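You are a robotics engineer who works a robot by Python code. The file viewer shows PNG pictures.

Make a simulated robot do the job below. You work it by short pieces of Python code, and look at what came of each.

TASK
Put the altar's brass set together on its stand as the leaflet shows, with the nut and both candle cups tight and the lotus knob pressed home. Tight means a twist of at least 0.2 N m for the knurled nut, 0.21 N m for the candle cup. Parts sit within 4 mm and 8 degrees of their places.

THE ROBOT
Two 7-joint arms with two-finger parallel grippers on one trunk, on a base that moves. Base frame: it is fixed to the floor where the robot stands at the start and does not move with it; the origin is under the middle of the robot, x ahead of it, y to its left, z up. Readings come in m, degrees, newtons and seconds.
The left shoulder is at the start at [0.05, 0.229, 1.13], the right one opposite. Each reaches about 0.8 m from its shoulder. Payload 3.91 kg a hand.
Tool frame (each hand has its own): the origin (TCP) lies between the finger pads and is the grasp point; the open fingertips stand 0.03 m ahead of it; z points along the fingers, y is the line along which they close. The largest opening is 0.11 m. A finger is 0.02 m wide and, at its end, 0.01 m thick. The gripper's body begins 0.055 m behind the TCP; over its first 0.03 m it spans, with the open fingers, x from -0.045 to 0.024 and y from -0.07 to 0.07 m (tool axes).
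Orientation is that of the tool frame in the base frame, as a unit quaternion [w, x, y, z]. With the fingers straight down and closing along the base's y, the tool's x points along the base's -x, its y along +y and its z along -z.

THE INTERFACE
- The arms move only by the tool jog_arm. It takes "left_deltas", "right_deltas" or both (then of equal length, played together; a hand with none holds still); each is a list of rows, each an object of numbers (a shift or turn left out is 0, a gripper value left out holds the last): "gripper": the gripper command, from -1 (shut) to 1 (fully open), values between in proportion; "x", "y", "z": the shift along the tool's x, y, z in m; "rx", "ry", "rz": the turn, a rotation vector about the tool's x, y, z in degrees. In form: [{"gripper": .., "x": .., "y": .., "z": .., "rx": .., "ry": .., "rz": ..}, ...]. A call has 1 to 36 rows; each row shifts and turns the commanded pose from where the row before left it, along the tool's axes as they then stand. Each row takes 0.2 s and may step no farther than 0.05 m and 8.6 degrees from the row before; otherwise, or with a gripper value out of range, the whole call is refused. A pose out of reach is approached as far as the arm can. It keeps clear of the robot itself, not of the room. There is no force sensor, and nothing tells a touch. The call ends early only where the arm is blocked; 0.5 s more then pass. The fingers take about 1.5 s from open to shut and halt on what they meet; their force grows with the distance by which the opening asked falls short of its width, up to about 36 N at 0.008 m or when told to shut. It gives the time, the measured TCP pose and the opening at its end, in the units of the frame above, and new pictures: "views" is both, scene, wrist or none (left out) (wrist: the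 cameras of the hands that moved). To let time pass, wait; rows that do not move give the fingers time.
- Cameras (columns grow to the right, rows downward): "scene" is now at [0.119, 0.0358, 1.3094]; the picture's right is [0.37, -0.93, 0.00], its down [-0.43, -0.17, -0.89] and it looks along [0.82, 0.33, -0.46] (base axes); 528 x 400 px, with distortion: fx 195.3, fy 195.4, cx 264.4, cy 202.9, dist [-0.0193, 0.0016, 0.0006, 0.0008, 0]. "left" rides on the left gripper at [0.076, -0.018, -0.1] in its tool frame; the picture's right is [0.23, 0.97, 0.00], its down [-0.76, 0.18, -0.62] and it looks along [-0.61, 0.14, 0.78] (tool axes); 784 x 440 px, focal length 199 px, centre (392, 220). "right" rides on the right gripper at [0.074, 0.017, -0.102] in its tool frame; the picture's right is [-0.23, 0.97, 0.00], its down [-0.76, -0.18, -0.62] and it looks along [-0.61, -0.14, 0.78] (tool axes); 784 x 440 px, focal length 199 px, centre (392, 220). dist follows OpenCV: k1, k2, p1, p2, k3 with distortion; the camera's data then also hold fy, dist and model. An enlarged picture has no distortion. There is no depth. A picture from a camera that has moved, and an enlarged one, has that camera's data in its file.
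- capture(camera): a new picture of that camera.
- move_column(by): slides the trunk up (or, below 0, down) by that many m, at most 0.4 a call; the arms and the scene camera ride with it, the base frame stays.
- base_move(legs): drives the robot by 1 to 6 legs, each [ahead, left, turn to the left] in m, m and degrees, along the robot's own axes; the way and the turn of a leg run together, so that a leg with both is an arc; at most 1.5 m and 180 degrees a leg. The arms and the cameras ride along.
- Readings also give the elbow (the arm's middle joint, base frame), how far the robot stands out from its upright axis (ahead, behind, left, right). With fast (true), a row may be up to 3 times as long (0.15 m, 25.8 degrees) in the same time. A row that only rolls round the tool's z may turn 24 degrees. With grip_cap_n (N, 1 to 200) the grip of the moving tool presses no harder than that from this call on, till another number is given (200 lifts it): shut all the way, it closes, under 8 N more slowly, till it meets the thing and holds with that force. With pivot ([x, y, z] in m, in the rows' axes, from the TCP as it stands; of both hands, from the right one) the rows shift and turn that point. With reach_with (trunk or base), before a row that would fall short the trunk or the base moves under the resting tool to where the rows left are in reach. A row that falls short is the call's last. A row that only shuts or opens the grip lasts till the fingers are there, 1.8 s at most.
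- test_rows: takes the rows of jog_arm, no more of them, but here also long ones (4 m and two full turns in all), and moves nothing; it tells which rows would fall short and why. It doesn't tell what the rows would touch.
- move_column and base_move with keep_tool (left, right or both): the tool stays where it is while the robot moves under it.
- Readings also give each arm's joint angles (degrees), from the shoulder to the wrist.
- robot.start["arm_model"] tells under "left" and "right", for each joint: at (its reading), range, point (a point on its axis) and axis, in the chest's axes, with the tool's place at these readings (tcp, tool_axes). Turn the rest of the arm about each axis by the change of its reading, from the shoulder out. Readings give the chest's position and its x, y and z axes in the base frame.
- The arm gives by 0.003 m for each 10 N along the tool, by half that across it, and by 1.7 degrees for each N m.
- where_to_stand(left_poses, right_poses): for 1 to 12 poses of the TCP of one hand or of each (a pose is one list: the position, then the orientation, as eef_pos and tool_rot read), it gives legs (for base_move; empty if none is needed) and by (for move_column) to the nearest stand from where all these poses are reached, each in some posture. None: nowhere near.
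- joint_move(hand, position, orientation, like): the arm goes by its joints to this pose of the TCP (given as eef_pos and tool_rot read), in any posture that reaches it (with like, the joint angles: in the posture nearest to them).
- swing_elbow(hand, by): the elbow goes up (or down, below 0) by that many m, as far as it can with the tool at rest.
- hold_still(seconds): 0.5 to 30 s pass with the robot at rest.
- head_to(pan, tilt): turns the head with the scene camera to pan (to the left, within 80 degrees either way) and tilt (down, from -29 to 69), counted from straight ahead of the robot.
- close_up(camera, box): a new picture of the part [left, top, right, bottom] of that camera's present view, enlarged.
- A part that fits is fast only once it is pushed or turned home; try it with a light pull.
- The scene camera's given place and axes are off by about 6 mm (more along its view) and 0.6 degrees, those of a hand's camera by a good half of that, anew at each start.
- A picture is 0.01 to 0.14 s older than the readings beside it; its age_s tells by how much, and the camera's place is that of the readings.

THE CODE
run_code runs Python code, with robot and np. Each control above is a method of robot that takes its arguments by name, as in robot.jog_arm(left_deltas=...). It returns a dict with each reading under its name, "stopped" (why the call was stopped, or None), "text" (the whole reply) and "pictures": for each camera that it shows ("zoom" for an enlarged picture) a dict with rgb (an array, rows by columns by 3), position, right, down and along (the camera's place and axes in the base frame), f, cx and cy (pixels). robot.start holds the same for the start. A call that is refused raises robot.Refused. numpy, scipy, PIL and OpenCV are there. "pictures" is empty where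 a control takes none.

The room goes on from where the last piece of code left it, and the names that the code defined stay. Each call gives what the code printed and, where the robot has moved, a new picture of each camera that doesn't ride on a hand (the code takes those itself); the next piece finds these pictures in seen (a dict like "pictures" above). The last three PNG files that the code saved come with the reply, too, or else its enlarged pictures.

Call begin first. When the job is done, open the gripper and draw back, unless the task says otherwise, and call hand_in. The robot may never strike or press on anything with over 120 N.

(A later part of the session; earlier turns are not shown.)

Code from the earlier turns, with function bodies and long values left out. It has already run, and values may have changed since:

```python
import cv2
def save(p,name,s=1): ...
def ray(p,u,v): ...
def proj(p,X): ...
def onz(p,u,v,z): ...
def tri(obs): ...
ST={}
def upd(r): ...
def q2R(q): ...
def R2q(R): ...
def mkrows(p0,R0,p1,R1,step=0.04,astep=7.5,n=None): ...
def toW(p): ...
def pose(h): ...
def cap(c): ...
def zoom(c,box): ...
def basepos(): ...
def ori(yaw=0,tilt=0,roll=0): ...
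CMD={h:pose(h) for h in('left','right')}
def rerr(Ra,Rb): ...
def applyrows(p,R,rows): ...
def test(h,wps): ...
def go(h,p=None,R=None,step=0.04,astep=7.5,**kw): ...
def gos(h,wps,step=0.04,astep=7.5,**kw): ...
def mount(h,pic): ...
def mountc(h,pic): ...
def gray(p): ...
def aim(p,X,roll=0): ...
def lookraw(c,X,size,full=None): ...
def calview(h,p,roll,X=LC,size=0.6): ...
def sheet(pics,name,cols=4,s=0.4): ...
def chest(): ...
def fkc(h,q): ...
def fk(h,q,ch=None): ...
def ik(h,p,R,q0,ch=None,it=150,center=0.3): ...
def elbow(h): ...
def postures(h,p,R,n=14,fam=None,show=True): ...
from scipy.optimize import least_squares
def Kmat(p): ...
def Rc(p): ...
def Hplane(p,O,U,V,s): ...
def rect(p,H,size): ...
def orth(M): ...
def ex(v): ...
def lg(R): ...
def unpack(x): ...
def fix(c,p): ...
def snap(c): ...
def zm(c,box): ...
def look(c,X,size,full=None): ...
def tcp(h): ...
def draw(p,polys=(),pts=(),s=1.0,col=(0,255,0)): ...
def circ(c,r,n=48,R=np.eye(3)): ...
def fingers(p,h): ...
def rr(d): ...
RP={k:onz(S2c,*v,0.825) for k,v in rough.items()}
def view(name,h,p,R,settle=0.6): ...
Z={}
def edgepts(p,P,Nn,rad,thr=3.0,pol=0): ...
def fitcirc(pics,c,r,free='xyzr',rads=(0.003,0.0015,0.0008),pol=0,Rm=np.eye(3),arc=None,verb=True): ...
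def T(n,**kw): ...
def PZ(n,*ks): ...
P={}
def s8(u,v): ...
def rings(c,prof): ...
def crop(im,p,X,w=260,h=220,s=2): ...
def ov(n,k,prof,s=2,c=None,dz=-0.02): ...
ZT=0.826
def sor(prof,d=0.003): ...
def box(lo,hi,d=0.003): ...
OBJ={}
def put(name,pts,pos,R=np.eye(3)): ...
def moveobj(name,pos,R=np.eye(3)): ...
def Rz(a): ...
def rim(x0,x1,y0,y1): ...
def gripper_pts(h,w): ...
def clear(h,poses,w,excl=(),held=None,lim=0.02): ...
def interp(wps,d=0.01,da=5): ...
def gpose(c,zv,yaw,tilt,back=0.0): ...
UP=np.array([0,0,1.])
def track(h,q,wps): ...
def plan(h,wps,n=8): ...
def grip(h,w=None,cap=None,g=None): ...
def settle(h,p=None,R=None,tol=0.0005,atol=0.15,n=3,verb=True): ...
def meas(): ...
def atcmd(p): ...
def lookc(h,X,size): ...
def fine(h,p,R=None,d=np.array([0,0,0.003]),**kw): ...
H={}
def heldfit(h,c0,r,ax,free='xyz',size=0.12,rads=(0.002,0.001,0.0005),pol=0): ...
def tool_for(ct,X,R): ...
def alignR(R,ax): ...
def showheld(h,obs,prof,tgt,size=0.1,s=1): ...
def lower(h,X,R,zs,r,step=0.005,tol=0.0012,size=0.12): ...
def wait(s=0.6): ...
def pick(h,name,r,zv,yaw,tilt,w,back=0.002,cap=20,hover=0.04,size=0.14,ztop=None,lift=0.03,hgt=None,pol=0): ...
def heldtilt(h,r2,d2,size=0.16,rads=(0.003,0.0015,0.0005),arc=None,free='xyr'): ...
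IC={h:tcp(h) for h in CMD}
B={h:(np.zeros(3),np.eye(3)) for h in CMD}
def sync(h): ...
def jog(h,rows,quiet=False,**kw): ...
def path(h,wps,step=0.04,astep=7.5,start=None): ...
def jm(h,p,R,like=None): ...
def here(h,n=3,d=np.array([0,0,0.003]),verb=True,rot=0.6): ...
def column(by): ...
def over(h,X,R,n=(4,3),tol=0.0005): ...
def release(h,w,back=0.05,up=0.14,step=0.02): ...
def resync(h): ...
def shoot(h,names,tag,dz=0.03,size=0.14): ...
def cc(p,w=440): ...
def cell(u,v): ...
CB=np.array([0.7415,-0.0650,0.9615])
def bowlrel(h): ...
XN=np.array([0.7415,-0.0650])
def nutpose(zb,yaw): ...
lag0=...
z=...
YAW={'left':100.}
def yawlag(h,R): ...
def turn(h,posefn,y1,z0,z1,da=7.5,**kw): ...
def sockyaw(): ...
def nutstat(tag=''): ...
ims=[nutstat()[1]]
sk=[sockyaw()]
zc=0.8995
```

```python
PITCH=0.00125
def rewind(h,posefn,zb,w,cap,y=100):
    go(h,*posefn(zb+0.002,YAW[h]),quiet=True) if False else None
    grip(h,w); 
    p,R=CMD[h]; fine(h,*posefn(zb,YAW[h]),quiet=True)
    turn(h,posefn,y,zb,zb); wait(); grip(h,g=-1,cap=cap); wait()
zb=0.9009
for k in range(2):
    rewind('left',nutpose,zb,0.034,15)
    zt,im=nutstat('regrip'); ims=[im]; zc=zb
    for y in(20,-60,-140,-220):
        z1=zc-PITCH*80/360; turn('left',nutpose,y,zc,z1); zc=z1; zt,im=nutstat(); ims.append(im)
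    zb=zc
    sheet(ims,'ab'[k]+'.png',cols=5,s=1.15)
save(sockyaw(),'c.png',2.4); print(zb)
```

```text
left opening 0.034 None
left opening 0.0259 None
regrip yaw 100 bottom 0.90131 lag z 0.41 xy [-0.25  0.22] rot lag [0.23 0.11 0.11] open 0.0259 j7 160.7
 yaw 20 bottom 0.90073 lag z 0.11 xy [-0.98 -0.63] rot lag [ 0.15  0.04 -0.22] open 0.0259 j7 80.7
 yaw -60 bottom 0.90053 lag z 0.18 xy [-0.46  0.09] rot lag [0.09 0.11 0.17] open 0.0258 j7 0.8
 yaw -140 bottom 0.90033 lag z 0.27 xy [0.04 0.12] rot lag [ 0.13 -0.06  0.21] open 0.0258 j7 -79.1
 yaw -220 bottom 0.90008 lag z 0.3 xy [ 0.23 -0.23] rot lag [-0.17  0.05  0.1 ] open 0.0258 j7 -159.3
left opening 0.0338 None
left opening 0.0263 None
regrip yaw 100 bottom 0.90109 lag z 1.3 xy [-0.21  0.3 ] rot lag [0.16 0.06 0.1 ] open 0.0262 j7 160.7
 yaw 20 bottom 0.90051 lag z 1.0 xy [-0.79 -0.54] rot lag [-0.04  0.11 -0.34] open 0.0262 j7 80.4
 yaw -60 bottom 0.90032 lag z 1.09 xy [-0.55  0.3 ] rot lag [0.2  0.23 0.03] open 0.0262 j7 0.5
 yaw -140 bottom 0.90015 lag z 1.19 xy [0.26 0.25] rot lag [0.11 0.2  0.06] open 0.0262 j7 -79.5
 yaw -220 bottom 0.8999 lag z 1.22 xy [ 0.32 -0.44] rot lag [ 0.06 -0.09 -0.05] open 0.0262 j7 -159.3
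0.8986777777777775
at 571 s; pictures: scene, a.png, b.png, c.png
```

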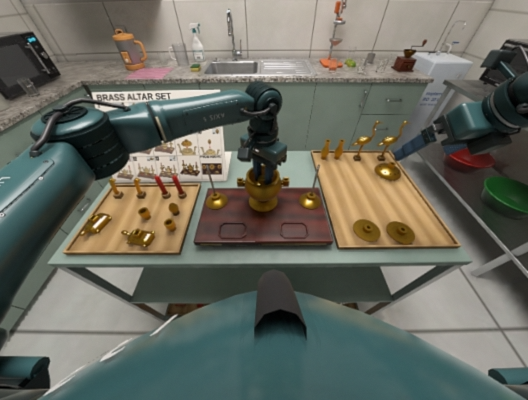

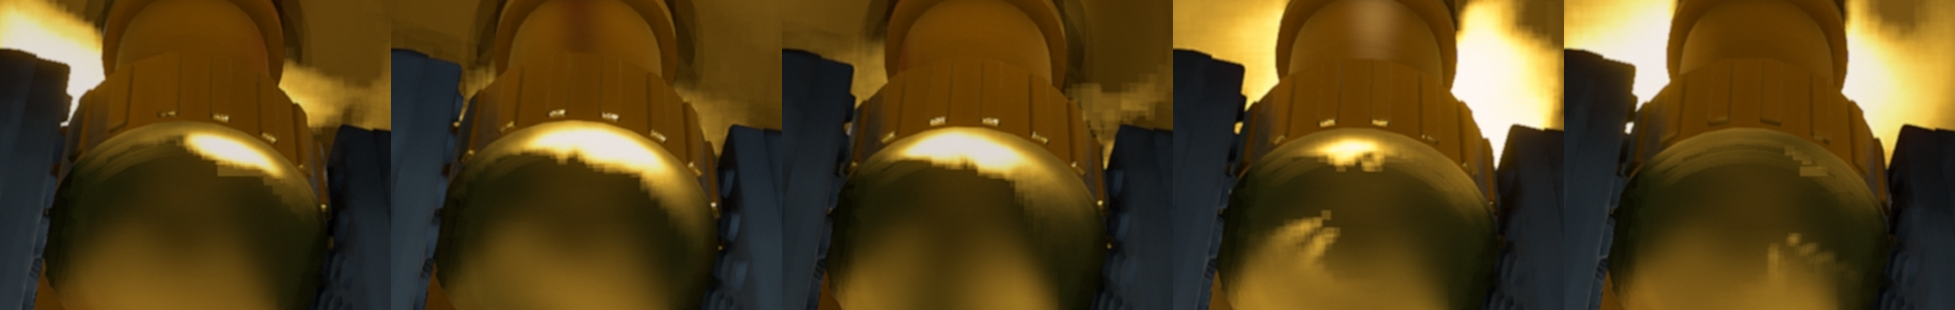

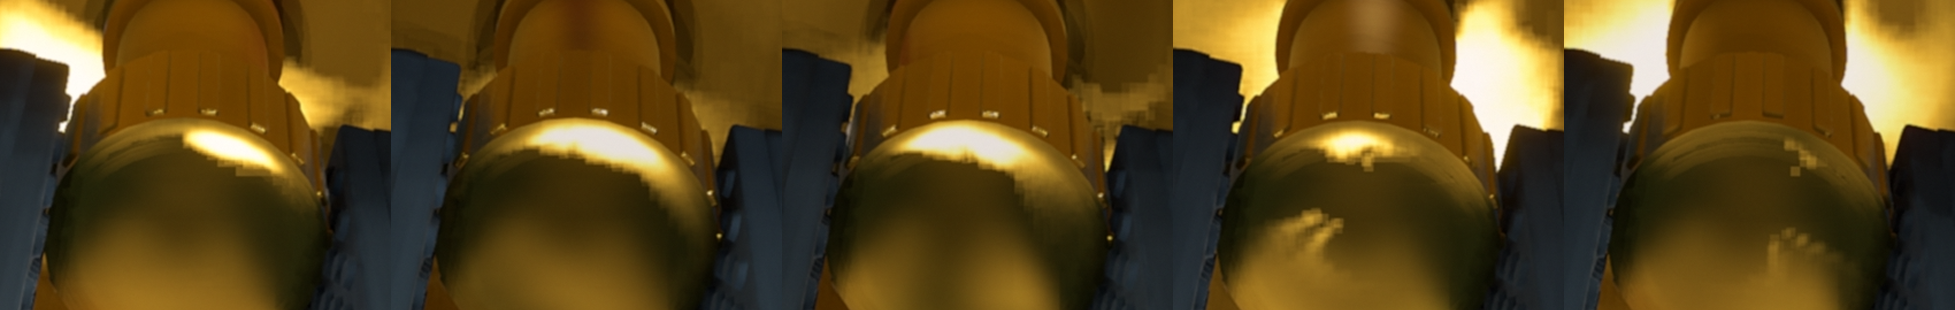

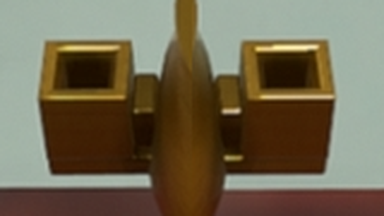

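```python
here('left',2,d=np.array([0,0,0.0])) if False else None
zb=0.8978
rewind('left',nutpose,zb,0.034,15)
zt,im=nutstat('regrip'); ims=[im]; zc=zb
for y in range(60,-221,-40):
    z1=zc-PITCH*40/360; turn('left',nutpose,y,zc,z1); zc=z1; zt,im=nutstat(); ims.append(im)
    if abs(rerr(tcp('left')[1],IC['left'][1])[2])>0.5: break
sheet([i[40:200] for i in ims],'a.png',cols=3,s=1.5); save(sockyaw(),'c.png',2.4)
```

```text
left opening 0.0341 None
left opening 0.0265 None
regrip yaw 100 bottom 0.9001 lag z 2.3 xy [ 0.07 -0.83] rot lag [ 0.16 -0.1   0.06] open 0.0264 j7 160.9
 yaw 60 bottom 0.89992 lag z 2.26 xy [-0.44 -0.79] rot lag [-0.07 -0.17  0.15] open 0.0264 j7 121.0
 yaw 20 bottom 0.89979 lag z 2.27 xy [-0.68 -0.45] rot lag [-0.08  0.08  0.02] open 0.0264 j7 80.7
 yaw -20 bottom 0.89961 lag z 2.23 xy [-0.69 -0.12] rot lag [ 0.17  0.39 -0.05] open 0.0264 j7 40.5
 yaw -60 bottom 0.89951 lag z 2.27 xy [-0.45  0.08] rot lag [ 0.37  0.31 -0.05] open 0.0264 j7 0.4
 yaw -100 bottom 0.89938 lag z 2.27 xy [-0.12  0.27] rot lag [0.22 0.16 0.1 ] open 0.0264 j7 -39.4
 yaw -140 bottom 0.89933 lag z 2.36 xy [0.01 0.22] rot lag [-0.02  0.02 -0.2 ] open 0.0264 j7 -79.5
 yaw -180 bottom 0.89935 lag z 2.52 xy [-1.14 -0.15] rot lag [-0.01  0.09 -0.08] open 0.0264 j7 -119.4
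 yaw -220 bottom 0.89936 lag z 2.67 xy [-0.92  0.46] rot lag [-0.13  0.08 -0.18] open 0.0264 j7 -159.6
at 602 s; pictures: scene, a.png, c.png
```

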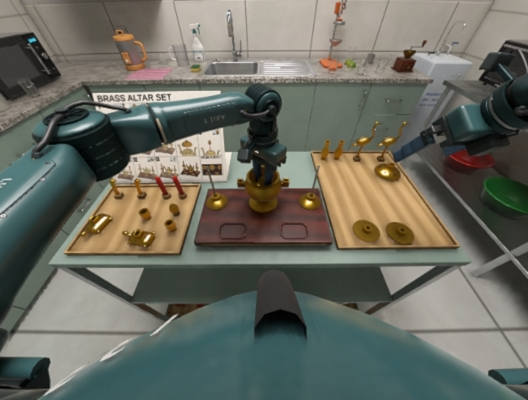

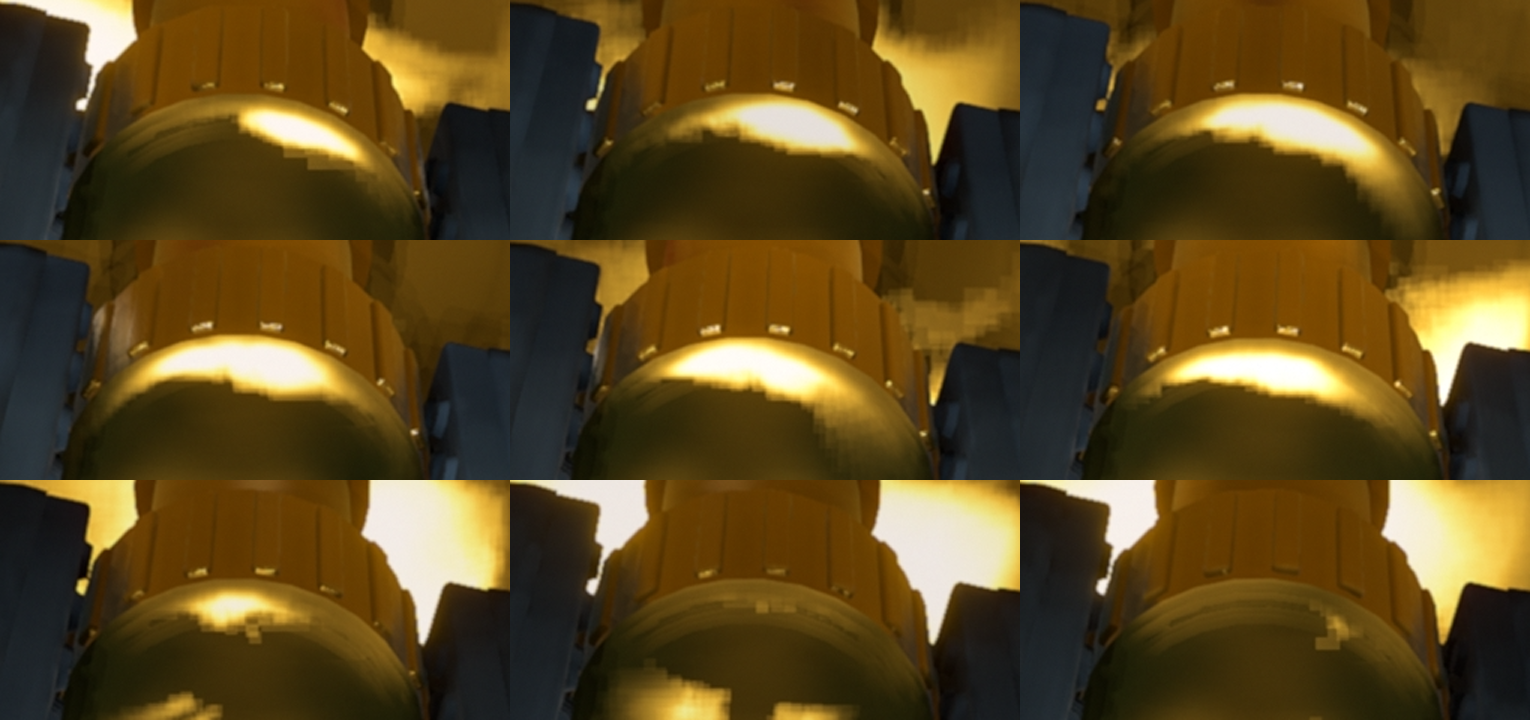

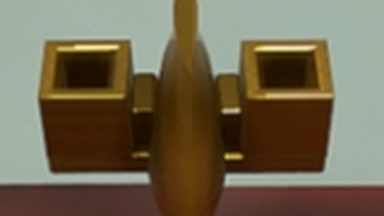

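```python
print(chest()[0])
ims=[nutstat()[1]]
turn('left',nutpose,-227,zc,zc,da=3.5); ims.append(nutstat()[1])
grip('left',0.034); ims.append(nutstat('open')[1])
sheet([i[40:270] for i in ims],'a.png',cols=3,s=1.8)
```

```text
[ 0.2163 -0.0711  1.1683]
 yaw -220 bottom 0.89924 lag z 2.55 xy [-0.89  0.47] rot lag [-0.13  0.09 -0.19] open 0.0264 j7 -159.6
 yaw -227 bottom 0.89897 lag z 2.28 xy [ 0.28 -0.25] rot lag [-0.16  0.14  0.02] open 0.0264 j7 -166.4
left opening 0.0342 None
open yaw -227 bottom 0.90034 lag z 3.65 xy [ 0.26 -0.76] rot lag [-0.13  0.16  0.02] open 0.0342 j7 -166.5
at 605 s; pictures: scene, a.png
```

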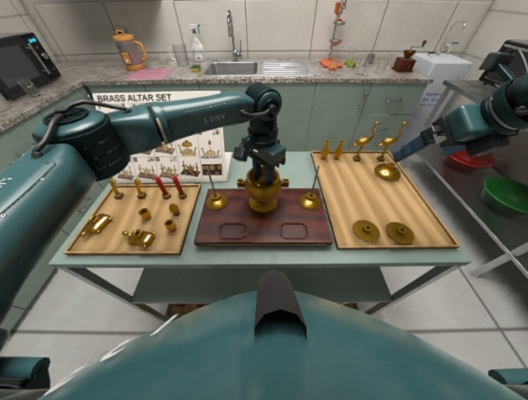

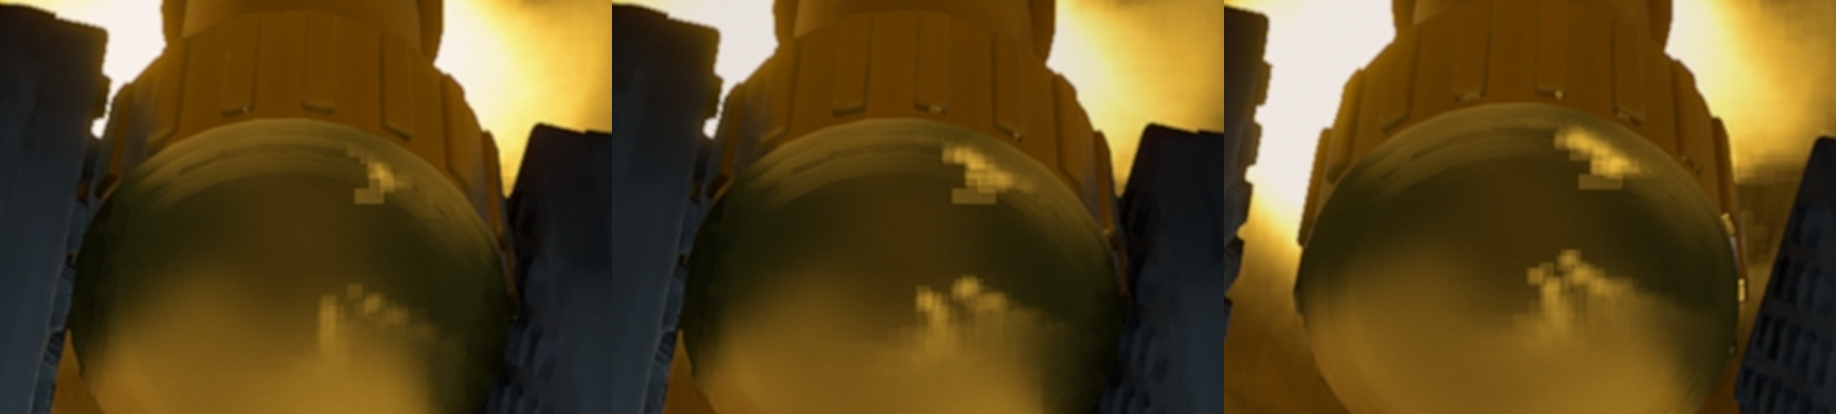

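```python
def rebase(h):
    d,z=bowlrel(h); B[h]=(d+CB-IC[h][0],B[h][1]); sync(h)
rebase('left'); zb=0.8975
fine('left',*nutpose(zb,YAW['left']),quiet=True); turn('left',nutpose,100,zb,zb); wait(); rebase('left'); fine('left',*nutpose(zb,100),quiet=True)
grip('left',g=-1,cap=15)
zt,im=nutstat('regrip'); ims=[im]; zc=zb
for y in range(50,-221,-50):
    z1=zc-PITCH*50/360; turn('left',nutpose,y,zc,z1); zc=z1; zt,im=nutstat(); ims.append(im)
    if abs(rerr(tcp('left')[1],IC['left'][1])[2])>0.5: break
sheet([i[40:200] for i in ims],'a.png',cols=3,s=1.5); save(sockyaw(),'c.png',2.4); print(chest()[0])
```

```text
left opening 0.0258 None
regrip yaw 100 bottom 0.89835 lag z 0.85 xy [-0.28  0.4 ] rot lag [-0.02 -0.05 -0.05] open 0.0258 j7 160.6
 yaw 50 bottom 0.89792 lag z 0.59 xy [-0.45 -0.92] rot lag [0.11 0.23 0.07] open 0.0258 j7 110.5
 yaw 0 bottom 0.89775 lag z 0.6 xy [-0.79 -0.39] rot lag [ 0.25  0.5  -0.05] open 0.026 j7 60.3
 yaw -50 bottom 0.89756 lag z 0.58 xy [-0.24 -0.31] rot lag [ 0.14  0.04 -0.17] open 0.0255 j7 10.5
 yaw -100 bottom 0.89753 lag z 0.72 xy [-0.51 -1.88] rot lag [-0.21  0.16  0.17] open 0.026 j7 -39.3
 yaw -150 bottom 0.8983 lag z 1.66 xy [-1.82 -1.17] rot lag [0.24 0.41 0.18] open 0.0264 j7 -89.2
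 yaw -200 bottom 0.89833 lag z 1.87 xy [ 0.47 -0.26] rot lag [0.14 0.21 0.27] open 0.0262 j7 -139.4
[ 0.2167 -0.0715  1.1717]
at 634 s; pictures: scene, a.png, c.png
```

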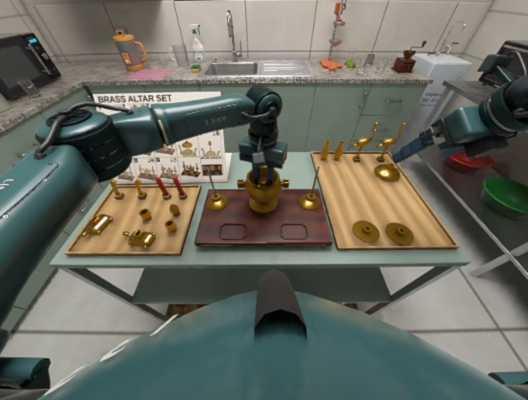

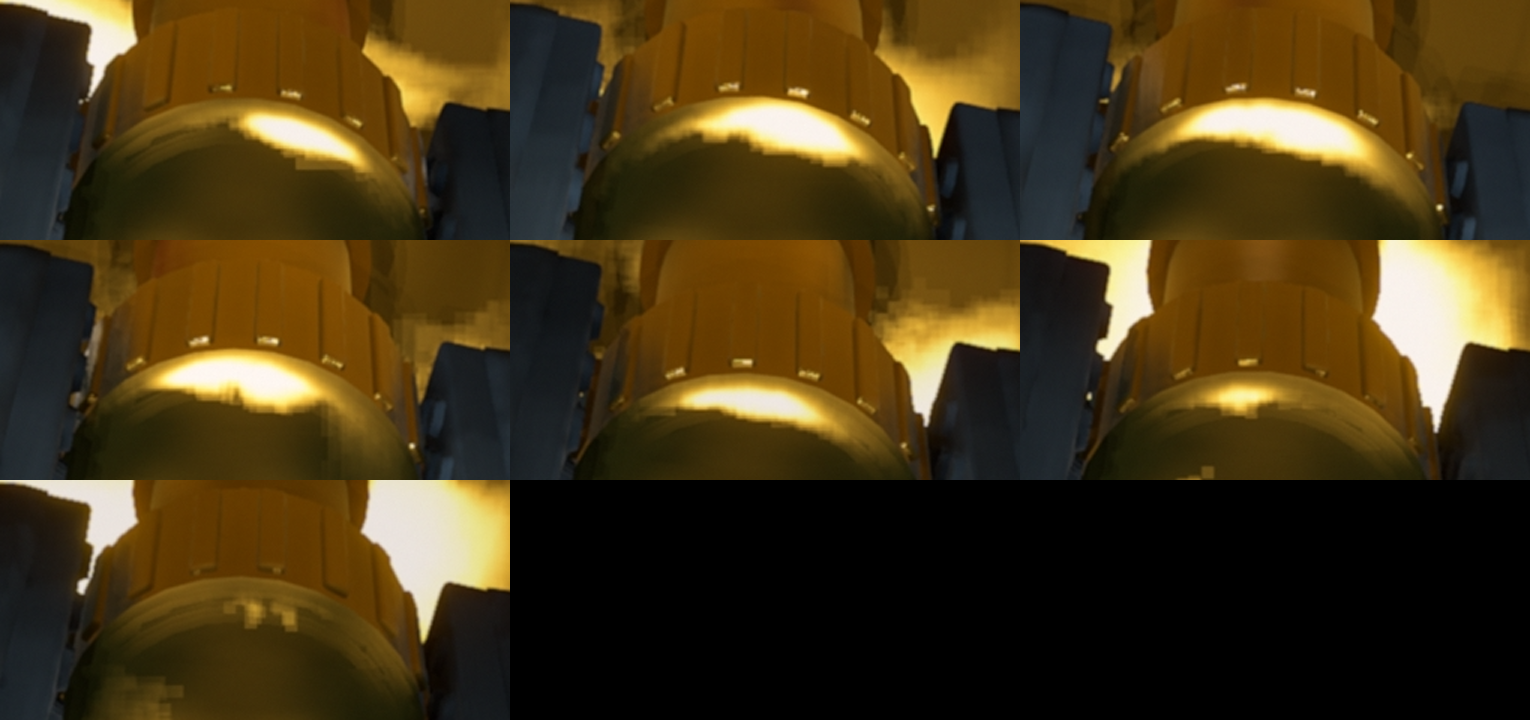

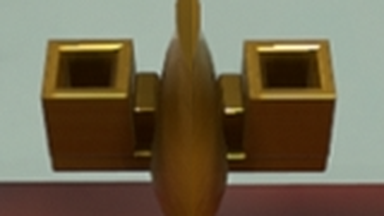

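```python
def camrot(a,b,h):
    """rotation (deg, W axes) of the tool from full picture a to b, by the still background"""
    ga=cv2.cvtColor(a['rgb'],cv2.COLOR_RGB2GRAY); gb=cv2.cvtColor(b['rgb'],cv2.COLOR_RGB2GRAY)
    m=np.zeros_like(ga); m[4:200,4:780]=255; m[130:,250:540]=0; m[190:300,4:130]=255; m[190:300,610:780]=255
    p0=cv2.goodFeaturesToTrack(ga,300,0.01,6,mask=m)
    p1,s,e=cv2.calcOpticalFlowPyrLK(ga,gb,p0,None,winSize=(13,13),maxLevel=2); ok=s[:,0]==1
    A=p0[ok,0]+0.5;Bp=p1[ok,0]+0.5
    D=np.array([ray(a,*uv)[1] for uv in A]); o=a['position']
    dist=np.where(D[:,2]<-0.05,(0.845-o[2])/np.minimum(D[:,2],-0.05),1.5); X=o+D*dist[:,None]
    off=(X[:,0]<0.535)|(X[:,0]>1.08)|(X[:,1]>0.5)|(X[:,1]<-0.62); dist=np.where(off,np.minimum(o[2]/np.maximum(-D[:,2],0.05),1.6),dist); X=o+D*dist[:,None]
    def f(x):
        c=dict(a); Rn=ex(x[:3])@Rc(a); c['right'],c['down'],c['along']=Rn.T; c['position']=o+x[3:]; return (proj(c,X)-Bp).ravel()
    s=least_squares(f,np.zeros(6),loss='cauchy',f_scale=0.15,x_scale=1e-3)
    return np.degrees(s.x[:3]),s.x[3:]*1000,np.median(np.abs(s.fun)),len(X)
wait(); a=snap('left'); 
turn('left',nutpose,-212,zc,zc,da=3); a1=snap('left'); wait(1); a2=snap('left'); wait(2); a3=snap('left')
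grip('left',0.034); wait(); b=snap('left')
for x in(a1,a2,a3): print(camrot(x,b,'left'),np.round(rerr(b['tcp'][1],x['tcp'][1]),2))
print(rerr(b['tcp'][1],IC['left'][1]))
save(b,'a.png',1.5)
```

```text
left opening 0.0342 None
(array([-0.3401, -0.0229, -0.4681]), array([-0.5522, -0.1843,  0.0465]), np.float64(0.19356220061305862), 282) [-0.42 -0.03 -0.13]
(array([-0.482 ,  0.0221, -0.0687]), array([-0.5707, -0.3408,  0.1037]), np.float64(0.09422418313847913), 293) [-0.49 -0.    0.03]
(array([-0.4943,  0.032 , -0.0048]), array([-0.5551, -0.3441,  0.1007]), np.float64(0.12629665438454651), 299) [-0.61 -0.05 -0.03]
[-0.2361  0.1324  0.0806]
at 640 s; pictures: scene, a.png
```

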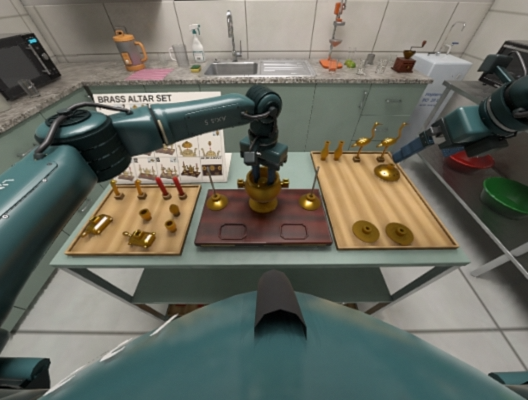

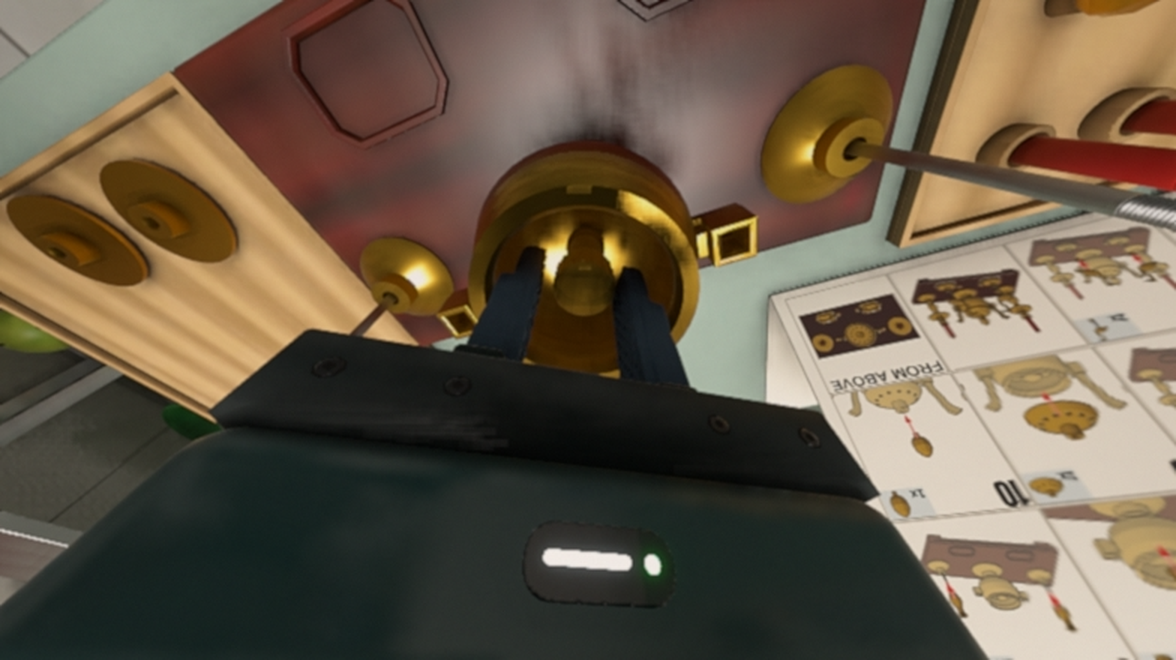

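```python
def ribs(h='left'):
    t,R=tcp(h); return look(h,t+R@np.array([0.005,0,0.02]),0.05)['rgb'][100:260,220:560]
def steps(h,posefn,zc,n,da,pic=True):
    a=snap(h); tot=0; out=[]; ims=[]; y0=YAW[h]; rd=[]
    for k in range(n):
        turn(h,posefn,YAW[h]-da,zc,zc,da=8); r0=yawlag(h,pose(h)[1]); wait(0.5); b=snap(h); r=camrot(a,b,h); tot+=r[0][2]; a=b
        out.append(tot-(YAW[h]-y0)); rd.append((r0,yawlag(h,b['tcp'][1])))
        if pic: ims.append(ribs(h))
    print('lag cam ',np.round(out,2)); print('lag read at end',np.round([r[0] for r in rd],2)); print('lag read later ',np.round([r[1] for r in rd],2)); return ims
rebase('left'); zc=0.8972
fine('left',*nutpose(zc,YAW['left']),quiet=True)
turn('left',nutpose,10,zc,zc); turn('left',nutpose,0,zc,zc); wait(); im0=ribs()
steps('left',nutpose,zc,10,2,False)
turn('left',nutpose,10,zc,zc); turn('left',nutpose,0,zc,zc); wait()
grip('left',g=-1,cap=25); wait()
ims=[ribs()]+steps('left',nutpose,zc,10,2)
grip('left',0.034); turn('left',nutpose,10,zc,zc); turn('left',nutpose,0,zc,zc); wait(); im1=ribs()
sheet([im0]+ims+[im1],'a.png',cols=4,s=1.4); save(sockyaw(),'c.png',2.4)
```

```text
lag cam  [-0.   -0.    0.02  0.07  0.1   0.1   0.08  0.08  0.06  0.02]
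lag read at end [ 0.11  0.02  0.08  0.    0.05  0.1   0.15  0.08  0.02 -0.04]
lag read later  [ 0.    0.05  0.03  0.02  0.03  0.07  0.04  0.03  0.02 -0.06]
left opening 0.0263 None
lag cam  [0.37 0.18 0.12 0.28 0.13 0.49 0.41 0.27 0.5  0.42]
lag read at end [0.68 0.38 0.3  0.46 0.28 0.67 0.84 0.43 0.71 0.65]
lag read later  [0.55 0.23 0.21 0.35 0.17 0.48 0.47 0.31 0.45 0.54]
left opening 0.0337 None
at 676 s; pictures: scene, a.png, c.png
```

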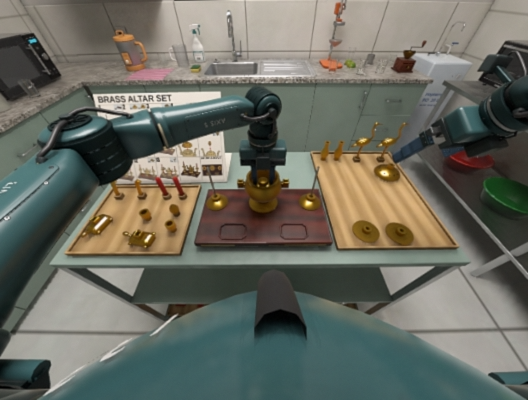

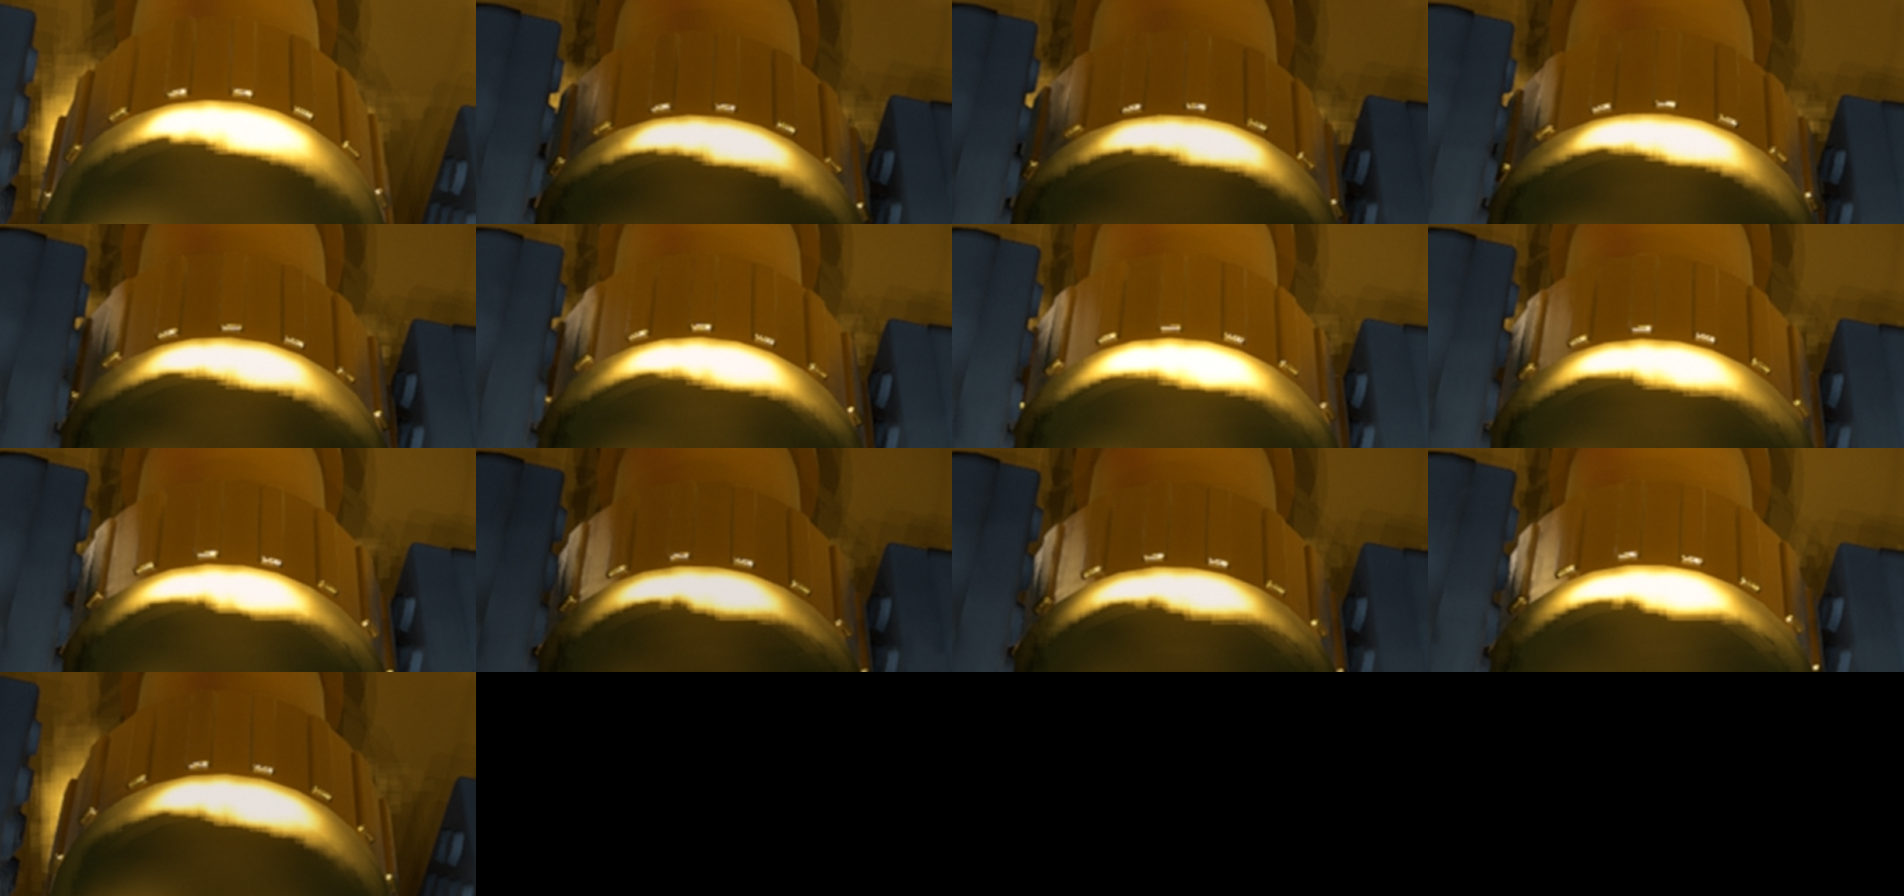

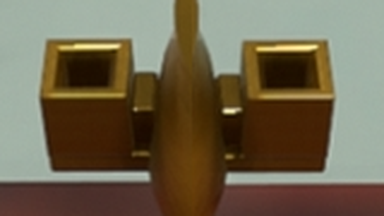

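```python
turn('left',nutpose,-10,zc,zc); turn('left',nutpose,-20,zc,zc); wait(); im0=ribs()
grip('left',g=-1,cap=28); wait()
ims=[ribs()]+steps('left',nutpose,zc,8,2)
grip('left',0.034); turn('left',nutpose,-10,zc,zc); turn('left',nutpose,-20,zc,zc); wait(); im1=ribs()
sheet([im0]+ims+[im1],'a.png',cols=4,s=1.4); save(sockyaw(),'c.png',2.4)
```

```text
left opening 0.0256 None
lag cam  [0.67 0.67 0.77 0.84 0.9  0.89 0.82 0.79]
lag read at end [0.93 0.74 1.03 0.84 0.88 1.16 1.07 0.75]
lag read later  [0.56 0.64 0.68 0.73 0.83 0.72 0.66 0.58]
left opening 0.0338 None
at 691 s; pictures: scene, a.png, c.png
```

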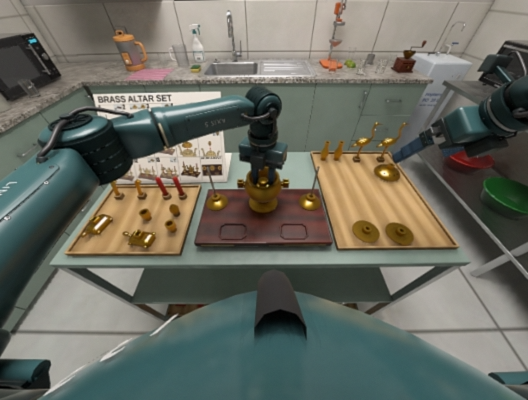

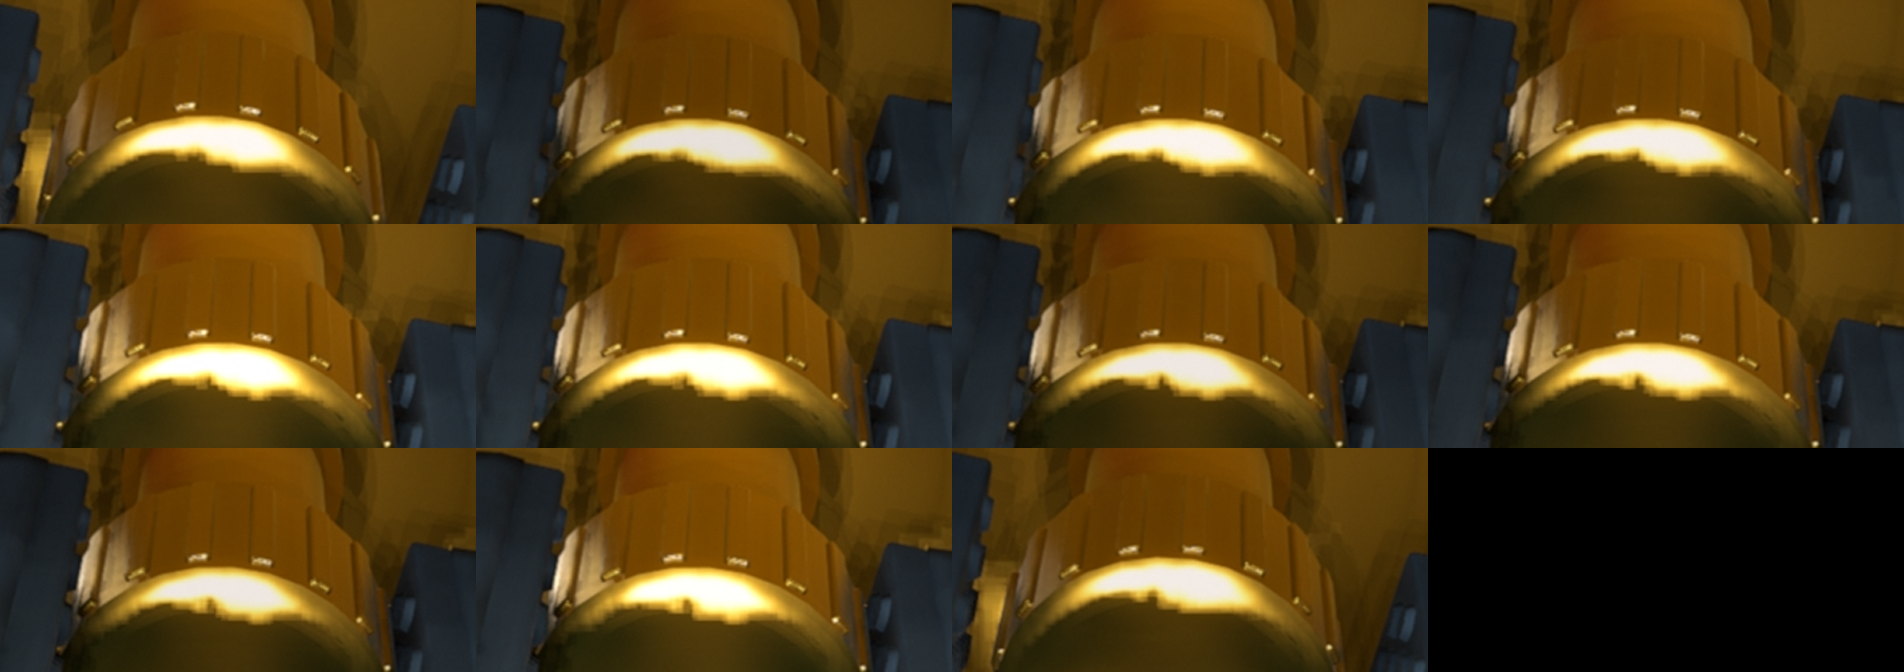

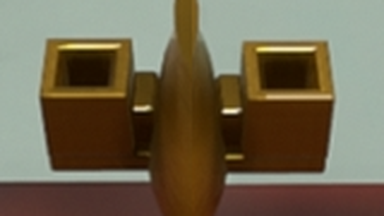

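```python
p,R=CMD['left']; go('left',p+0.07*UP,step=0.012); go('left',p+0.12*UP,ori(0,20)); grip('left',0.11); wait()
z=look('left',[0.7415,-0.065,0.95],0.18); zl=look('left',P['rodL'],0.05); zr=look('left',P['rodR'],0.05)
print(fitcirc([z],CB,0.03945,free='xy')[0]); 
for zz,n in((zl,'rodL'),(zr,'rodR')): print(fitcirc([zz],P[n],0.002,free='xy',rads=(0.002,0.001))[0]-P[n])
moveobj('nut',[0.7415,-0.065,0.897])
sq=lambda c,a:np.array([[1,1,0],[1,-1,0],[-1,-1,0],[-1,1,0],[1,1,0]])*a+c
sheet([draw(z,[sq([0.7414,-0.065+s*0.0642,0.9435],0.009) for s in(1,-1)]),draw(zl,[circ(P['rodL'],0.002)]),draw(zr,[circ(P['rodR'],0.002)])],'a.png',cols=2,s=1.2)
```

```text
left at [ 0.7403 -0.0665  1.0327] err mm [-1.  -1.7  0.4] deg [ 0.07 -0.14  0.22] open 0.0338 t 693.0
left at [ 0.7418 -0.0661  1.0809] err mm [ 0.6 -1.3 -1.4] deg [-0.18 -0.25  0.58] open 0.0338 t 694.3
left opening 0.1095 None
circ [ 0.7429 -0.0648  0.9615] dia 78.9 med 0.05 n 71
[ 0.7429 -0.0648  0.9615]
circ [0.7438 0.0799 0.9951] dia 4.0 med 0.03 n 72
[ 0.0015 -0.001   0.    ]
circ [ 0.7417 -0.2105  0.9941] dia 4.0 med 0.06 n 68
[0.0004 0.0006 0.    ]
at 696 s; pictures: scene, a.png
```

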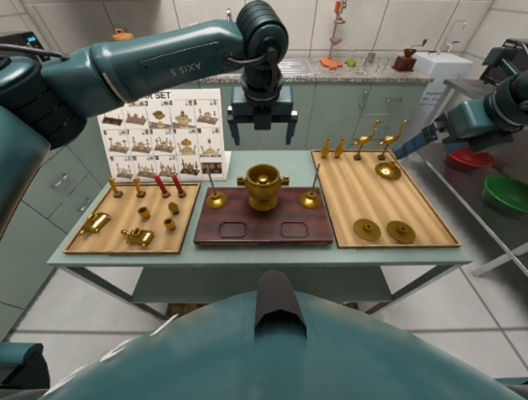

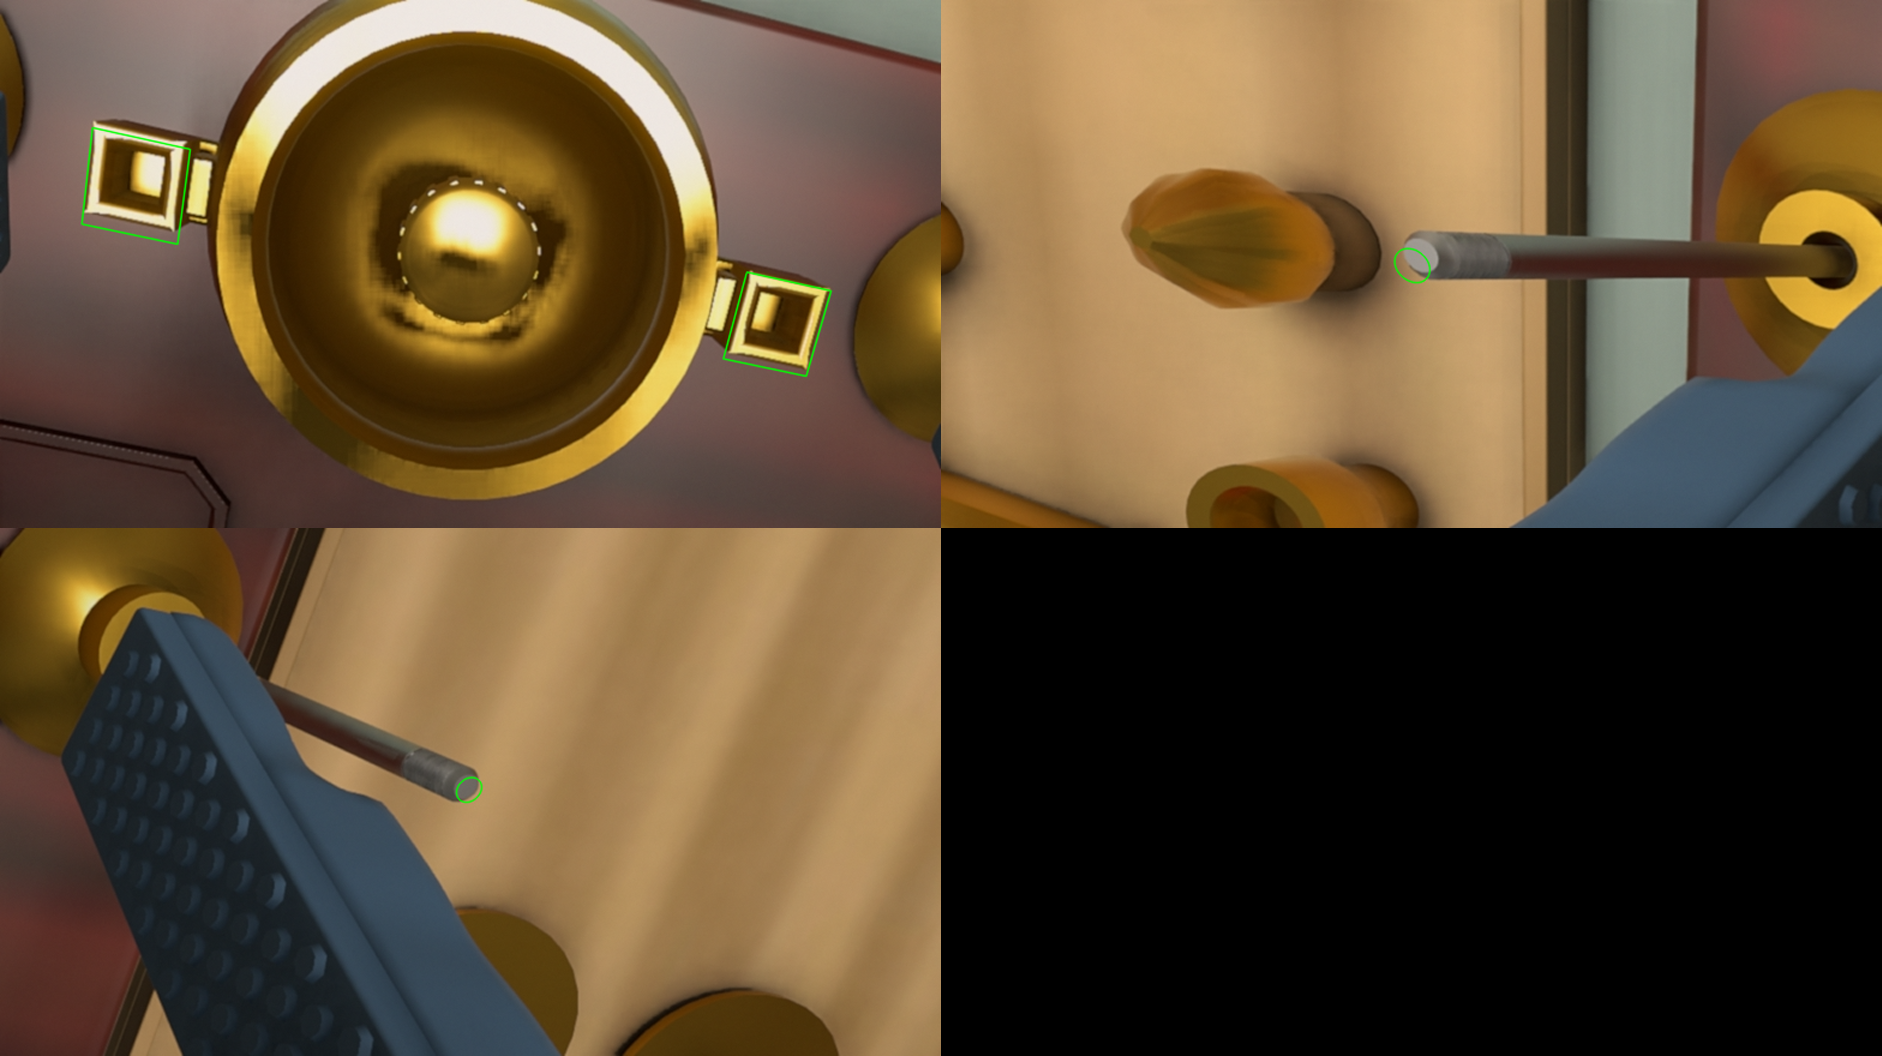

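```python
go('left',(0.70,0.27,1.14),ori(-30,40)); grip('left',0.11)
p1,R1_=np.array([0.66,0.36,1.22]),ori(-60,80)
q=ik('left',p1,R1_,[56,75,-53,78,-12,75,-87])[0]
jm('left',p1,R1_,q)
go('right',(0.70,-0.42,1.2),ori(0,45))
column(-0.11)
def armclear(h,tr,lim=0.04,excl=()):
    best={}
    for m,q,el in tr:
        _,_,pts,axs=fk(h,q)
        S=[(pts[1]+(pts[3]-pts[1])*t,0.065) for t in np.linspace(0.3,1,8)]+[(pts[3]+(pts[5]-pts[3])*t,0.052) for t in np.linspace(0,1,12)]+[(pts[5]+axs[5]*s,0.05) for s in(-0.03,0.03)]
        for n,o in OBJ.items():
            if n in excl: continue
            d=min(o['tree'].query(c)[0]-r for c,r in S)
            if d<best.get(n,lim): best[n]=d
    return {k:round(v*1000) for k,v in best.items()}
def cpose(c,yaw,tilt,depth=0.012):
    R=ori(yaw,tilt); return np.array(c,float)-R@np.array([0,0,0.03-depth]),R
def plan(h,wps,n=6,excl=()):
    res=[]
    for fam in 'AB':
        for q,m,el in postures(h,*wps[0],n=n,fam=fam,show=False):
            t=track(h,q,wps); res.append((min(a[0] for a in t),q,t[-1][1],min(a[2][2] for a in t),t))
    res.sort(key=lambda a:-a[0])
    for r in res[:3]: print('margin',round(r[0]),np.round(r[1]),'->',np.round(r[2]),'elbow z',round(r[3],2),armclear(h,r[4],excl=excl))
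    return res
ZB=0.030
pg,Rg=cpose([*P['stem1'][:2],ZT+ZB],-10,60); pl,Rl=cpose([*P['rodL'][:2],0.8825+ZB],10,60)
print(clear('right',interp([(pg-0.06*Rg[:,2],Rg),(pg,Rg)]),0.043),clear('right',interp([(pl+0.12*UP,Rl),(pl,Rl)]),0.043))
res=plan('right',[(pg-0.06*Rg[:,2]+0.15*UP,Rg),(pg-0.06*Rg[:,2],Rg),(pg,Rg),(pg+0.21*UP-[0.05,0,0],Rg),(pl+0.15*UP,Rl),(pl,Rl)])
```

```text
left at [0.6991 0.2698 1.1373] err mm [-0.9 -0.2 -2.7] deg [ 0.05 -0.31  0.31] open 0.1095 t 698.5
left opening 0.1095 None
left jm [0.6592 0.36   1.2187] [-0.8  0.  -1.3] [-0.01  0.06 -0.2 ] [81.8, 90.4, -64.4, 83.6, -19.1, 71.7, -67.9] None t 700.7
right at [ 0.6979 -0.4186  1.2024] err mm [-2.1  1.4  2.4] deg [-0.   -0.19  0.27] open 0.11 t 701.9
chest [ 0.2166 -0.0704  1.0474] None
{'body-rodR': np.float64(9.7), 'fing-stem1': np.float64(4.6), 'fing-stem2': np.float64(5.7), 'fing-rims': np.float64(14.1), 'fing-table': np.float64(15.4), 'body-rims': np.float64(19.5)} {'fing-rodL': np.float64(16.4), 'fing-footA': np.float64(18.3)}
margin 16 [  99.   33.  -88.   72.   47.  -62. -121.] -> [  96.   -7. -101.   90.   35.  -80.  -82.] elbow z 1.0 {'rodR': 5, 'stand': 37}
margin 14 [ 105.   32.  -99.   72. -128.   58.   63.] -> [ 105.   -9. -110.   90. -137.   74.  106.] elbow z 1.03 {'rodR': 8, 'stand': 37}
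margin -185 [ 70. -23.  30.  72. -35. -69. 168.] -> [ 22. -23. -32.  94. -42. -78. 172.] elbow z 0.79 {'footB': 23, 'rodR': -3, 'stand': 9, 'table': 2, 'bowl': 37}
at 704 s; pictures: scene
```

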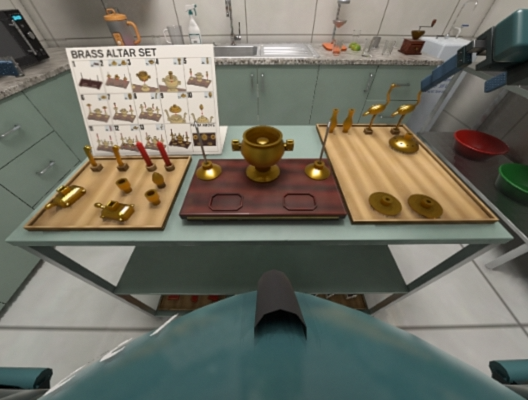

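```python
print(test('right',[((0.80,-0.47,1.03),ori(0,65))]))
go('right',(0.80,-0.47,1.03),ori(0,65)); wait()
for n in('crane1','crane2'): Z[n]['r7']=look('right',RP[n]+[0,0,0.09],0.34); Z[n]['s2']=look('scene',RP[n]+[0,0,0.09],0.25)
go('right',(0.88,-0.43,1.06),ori(-15,55)); wait()
for n in('crane1','crane2'): Z[n]['r8']=look('right',RP[n]+[0,0,0.09],0.3)
sheet([Z[n][k] for k in('r7','r8','s2') for n in('crane1','crane2')],'a.png',cols=2,s=1.25)
```

```text
every row is in reach
right at [ 0.8023 -0.47    1.0282] err mm [ 2.3  0.  -1.8] deg [-0.02  0.03  0.37] open 0.11 t 705.7
right at [ 0.8806 -0.4307  1.0589] err mm [ 0.6 -0.7 -1.1] deg [ 0.05 -0.47  0.1 ] open 0.11 t 707.4
at 708 s; pictures: scene, a.png
```

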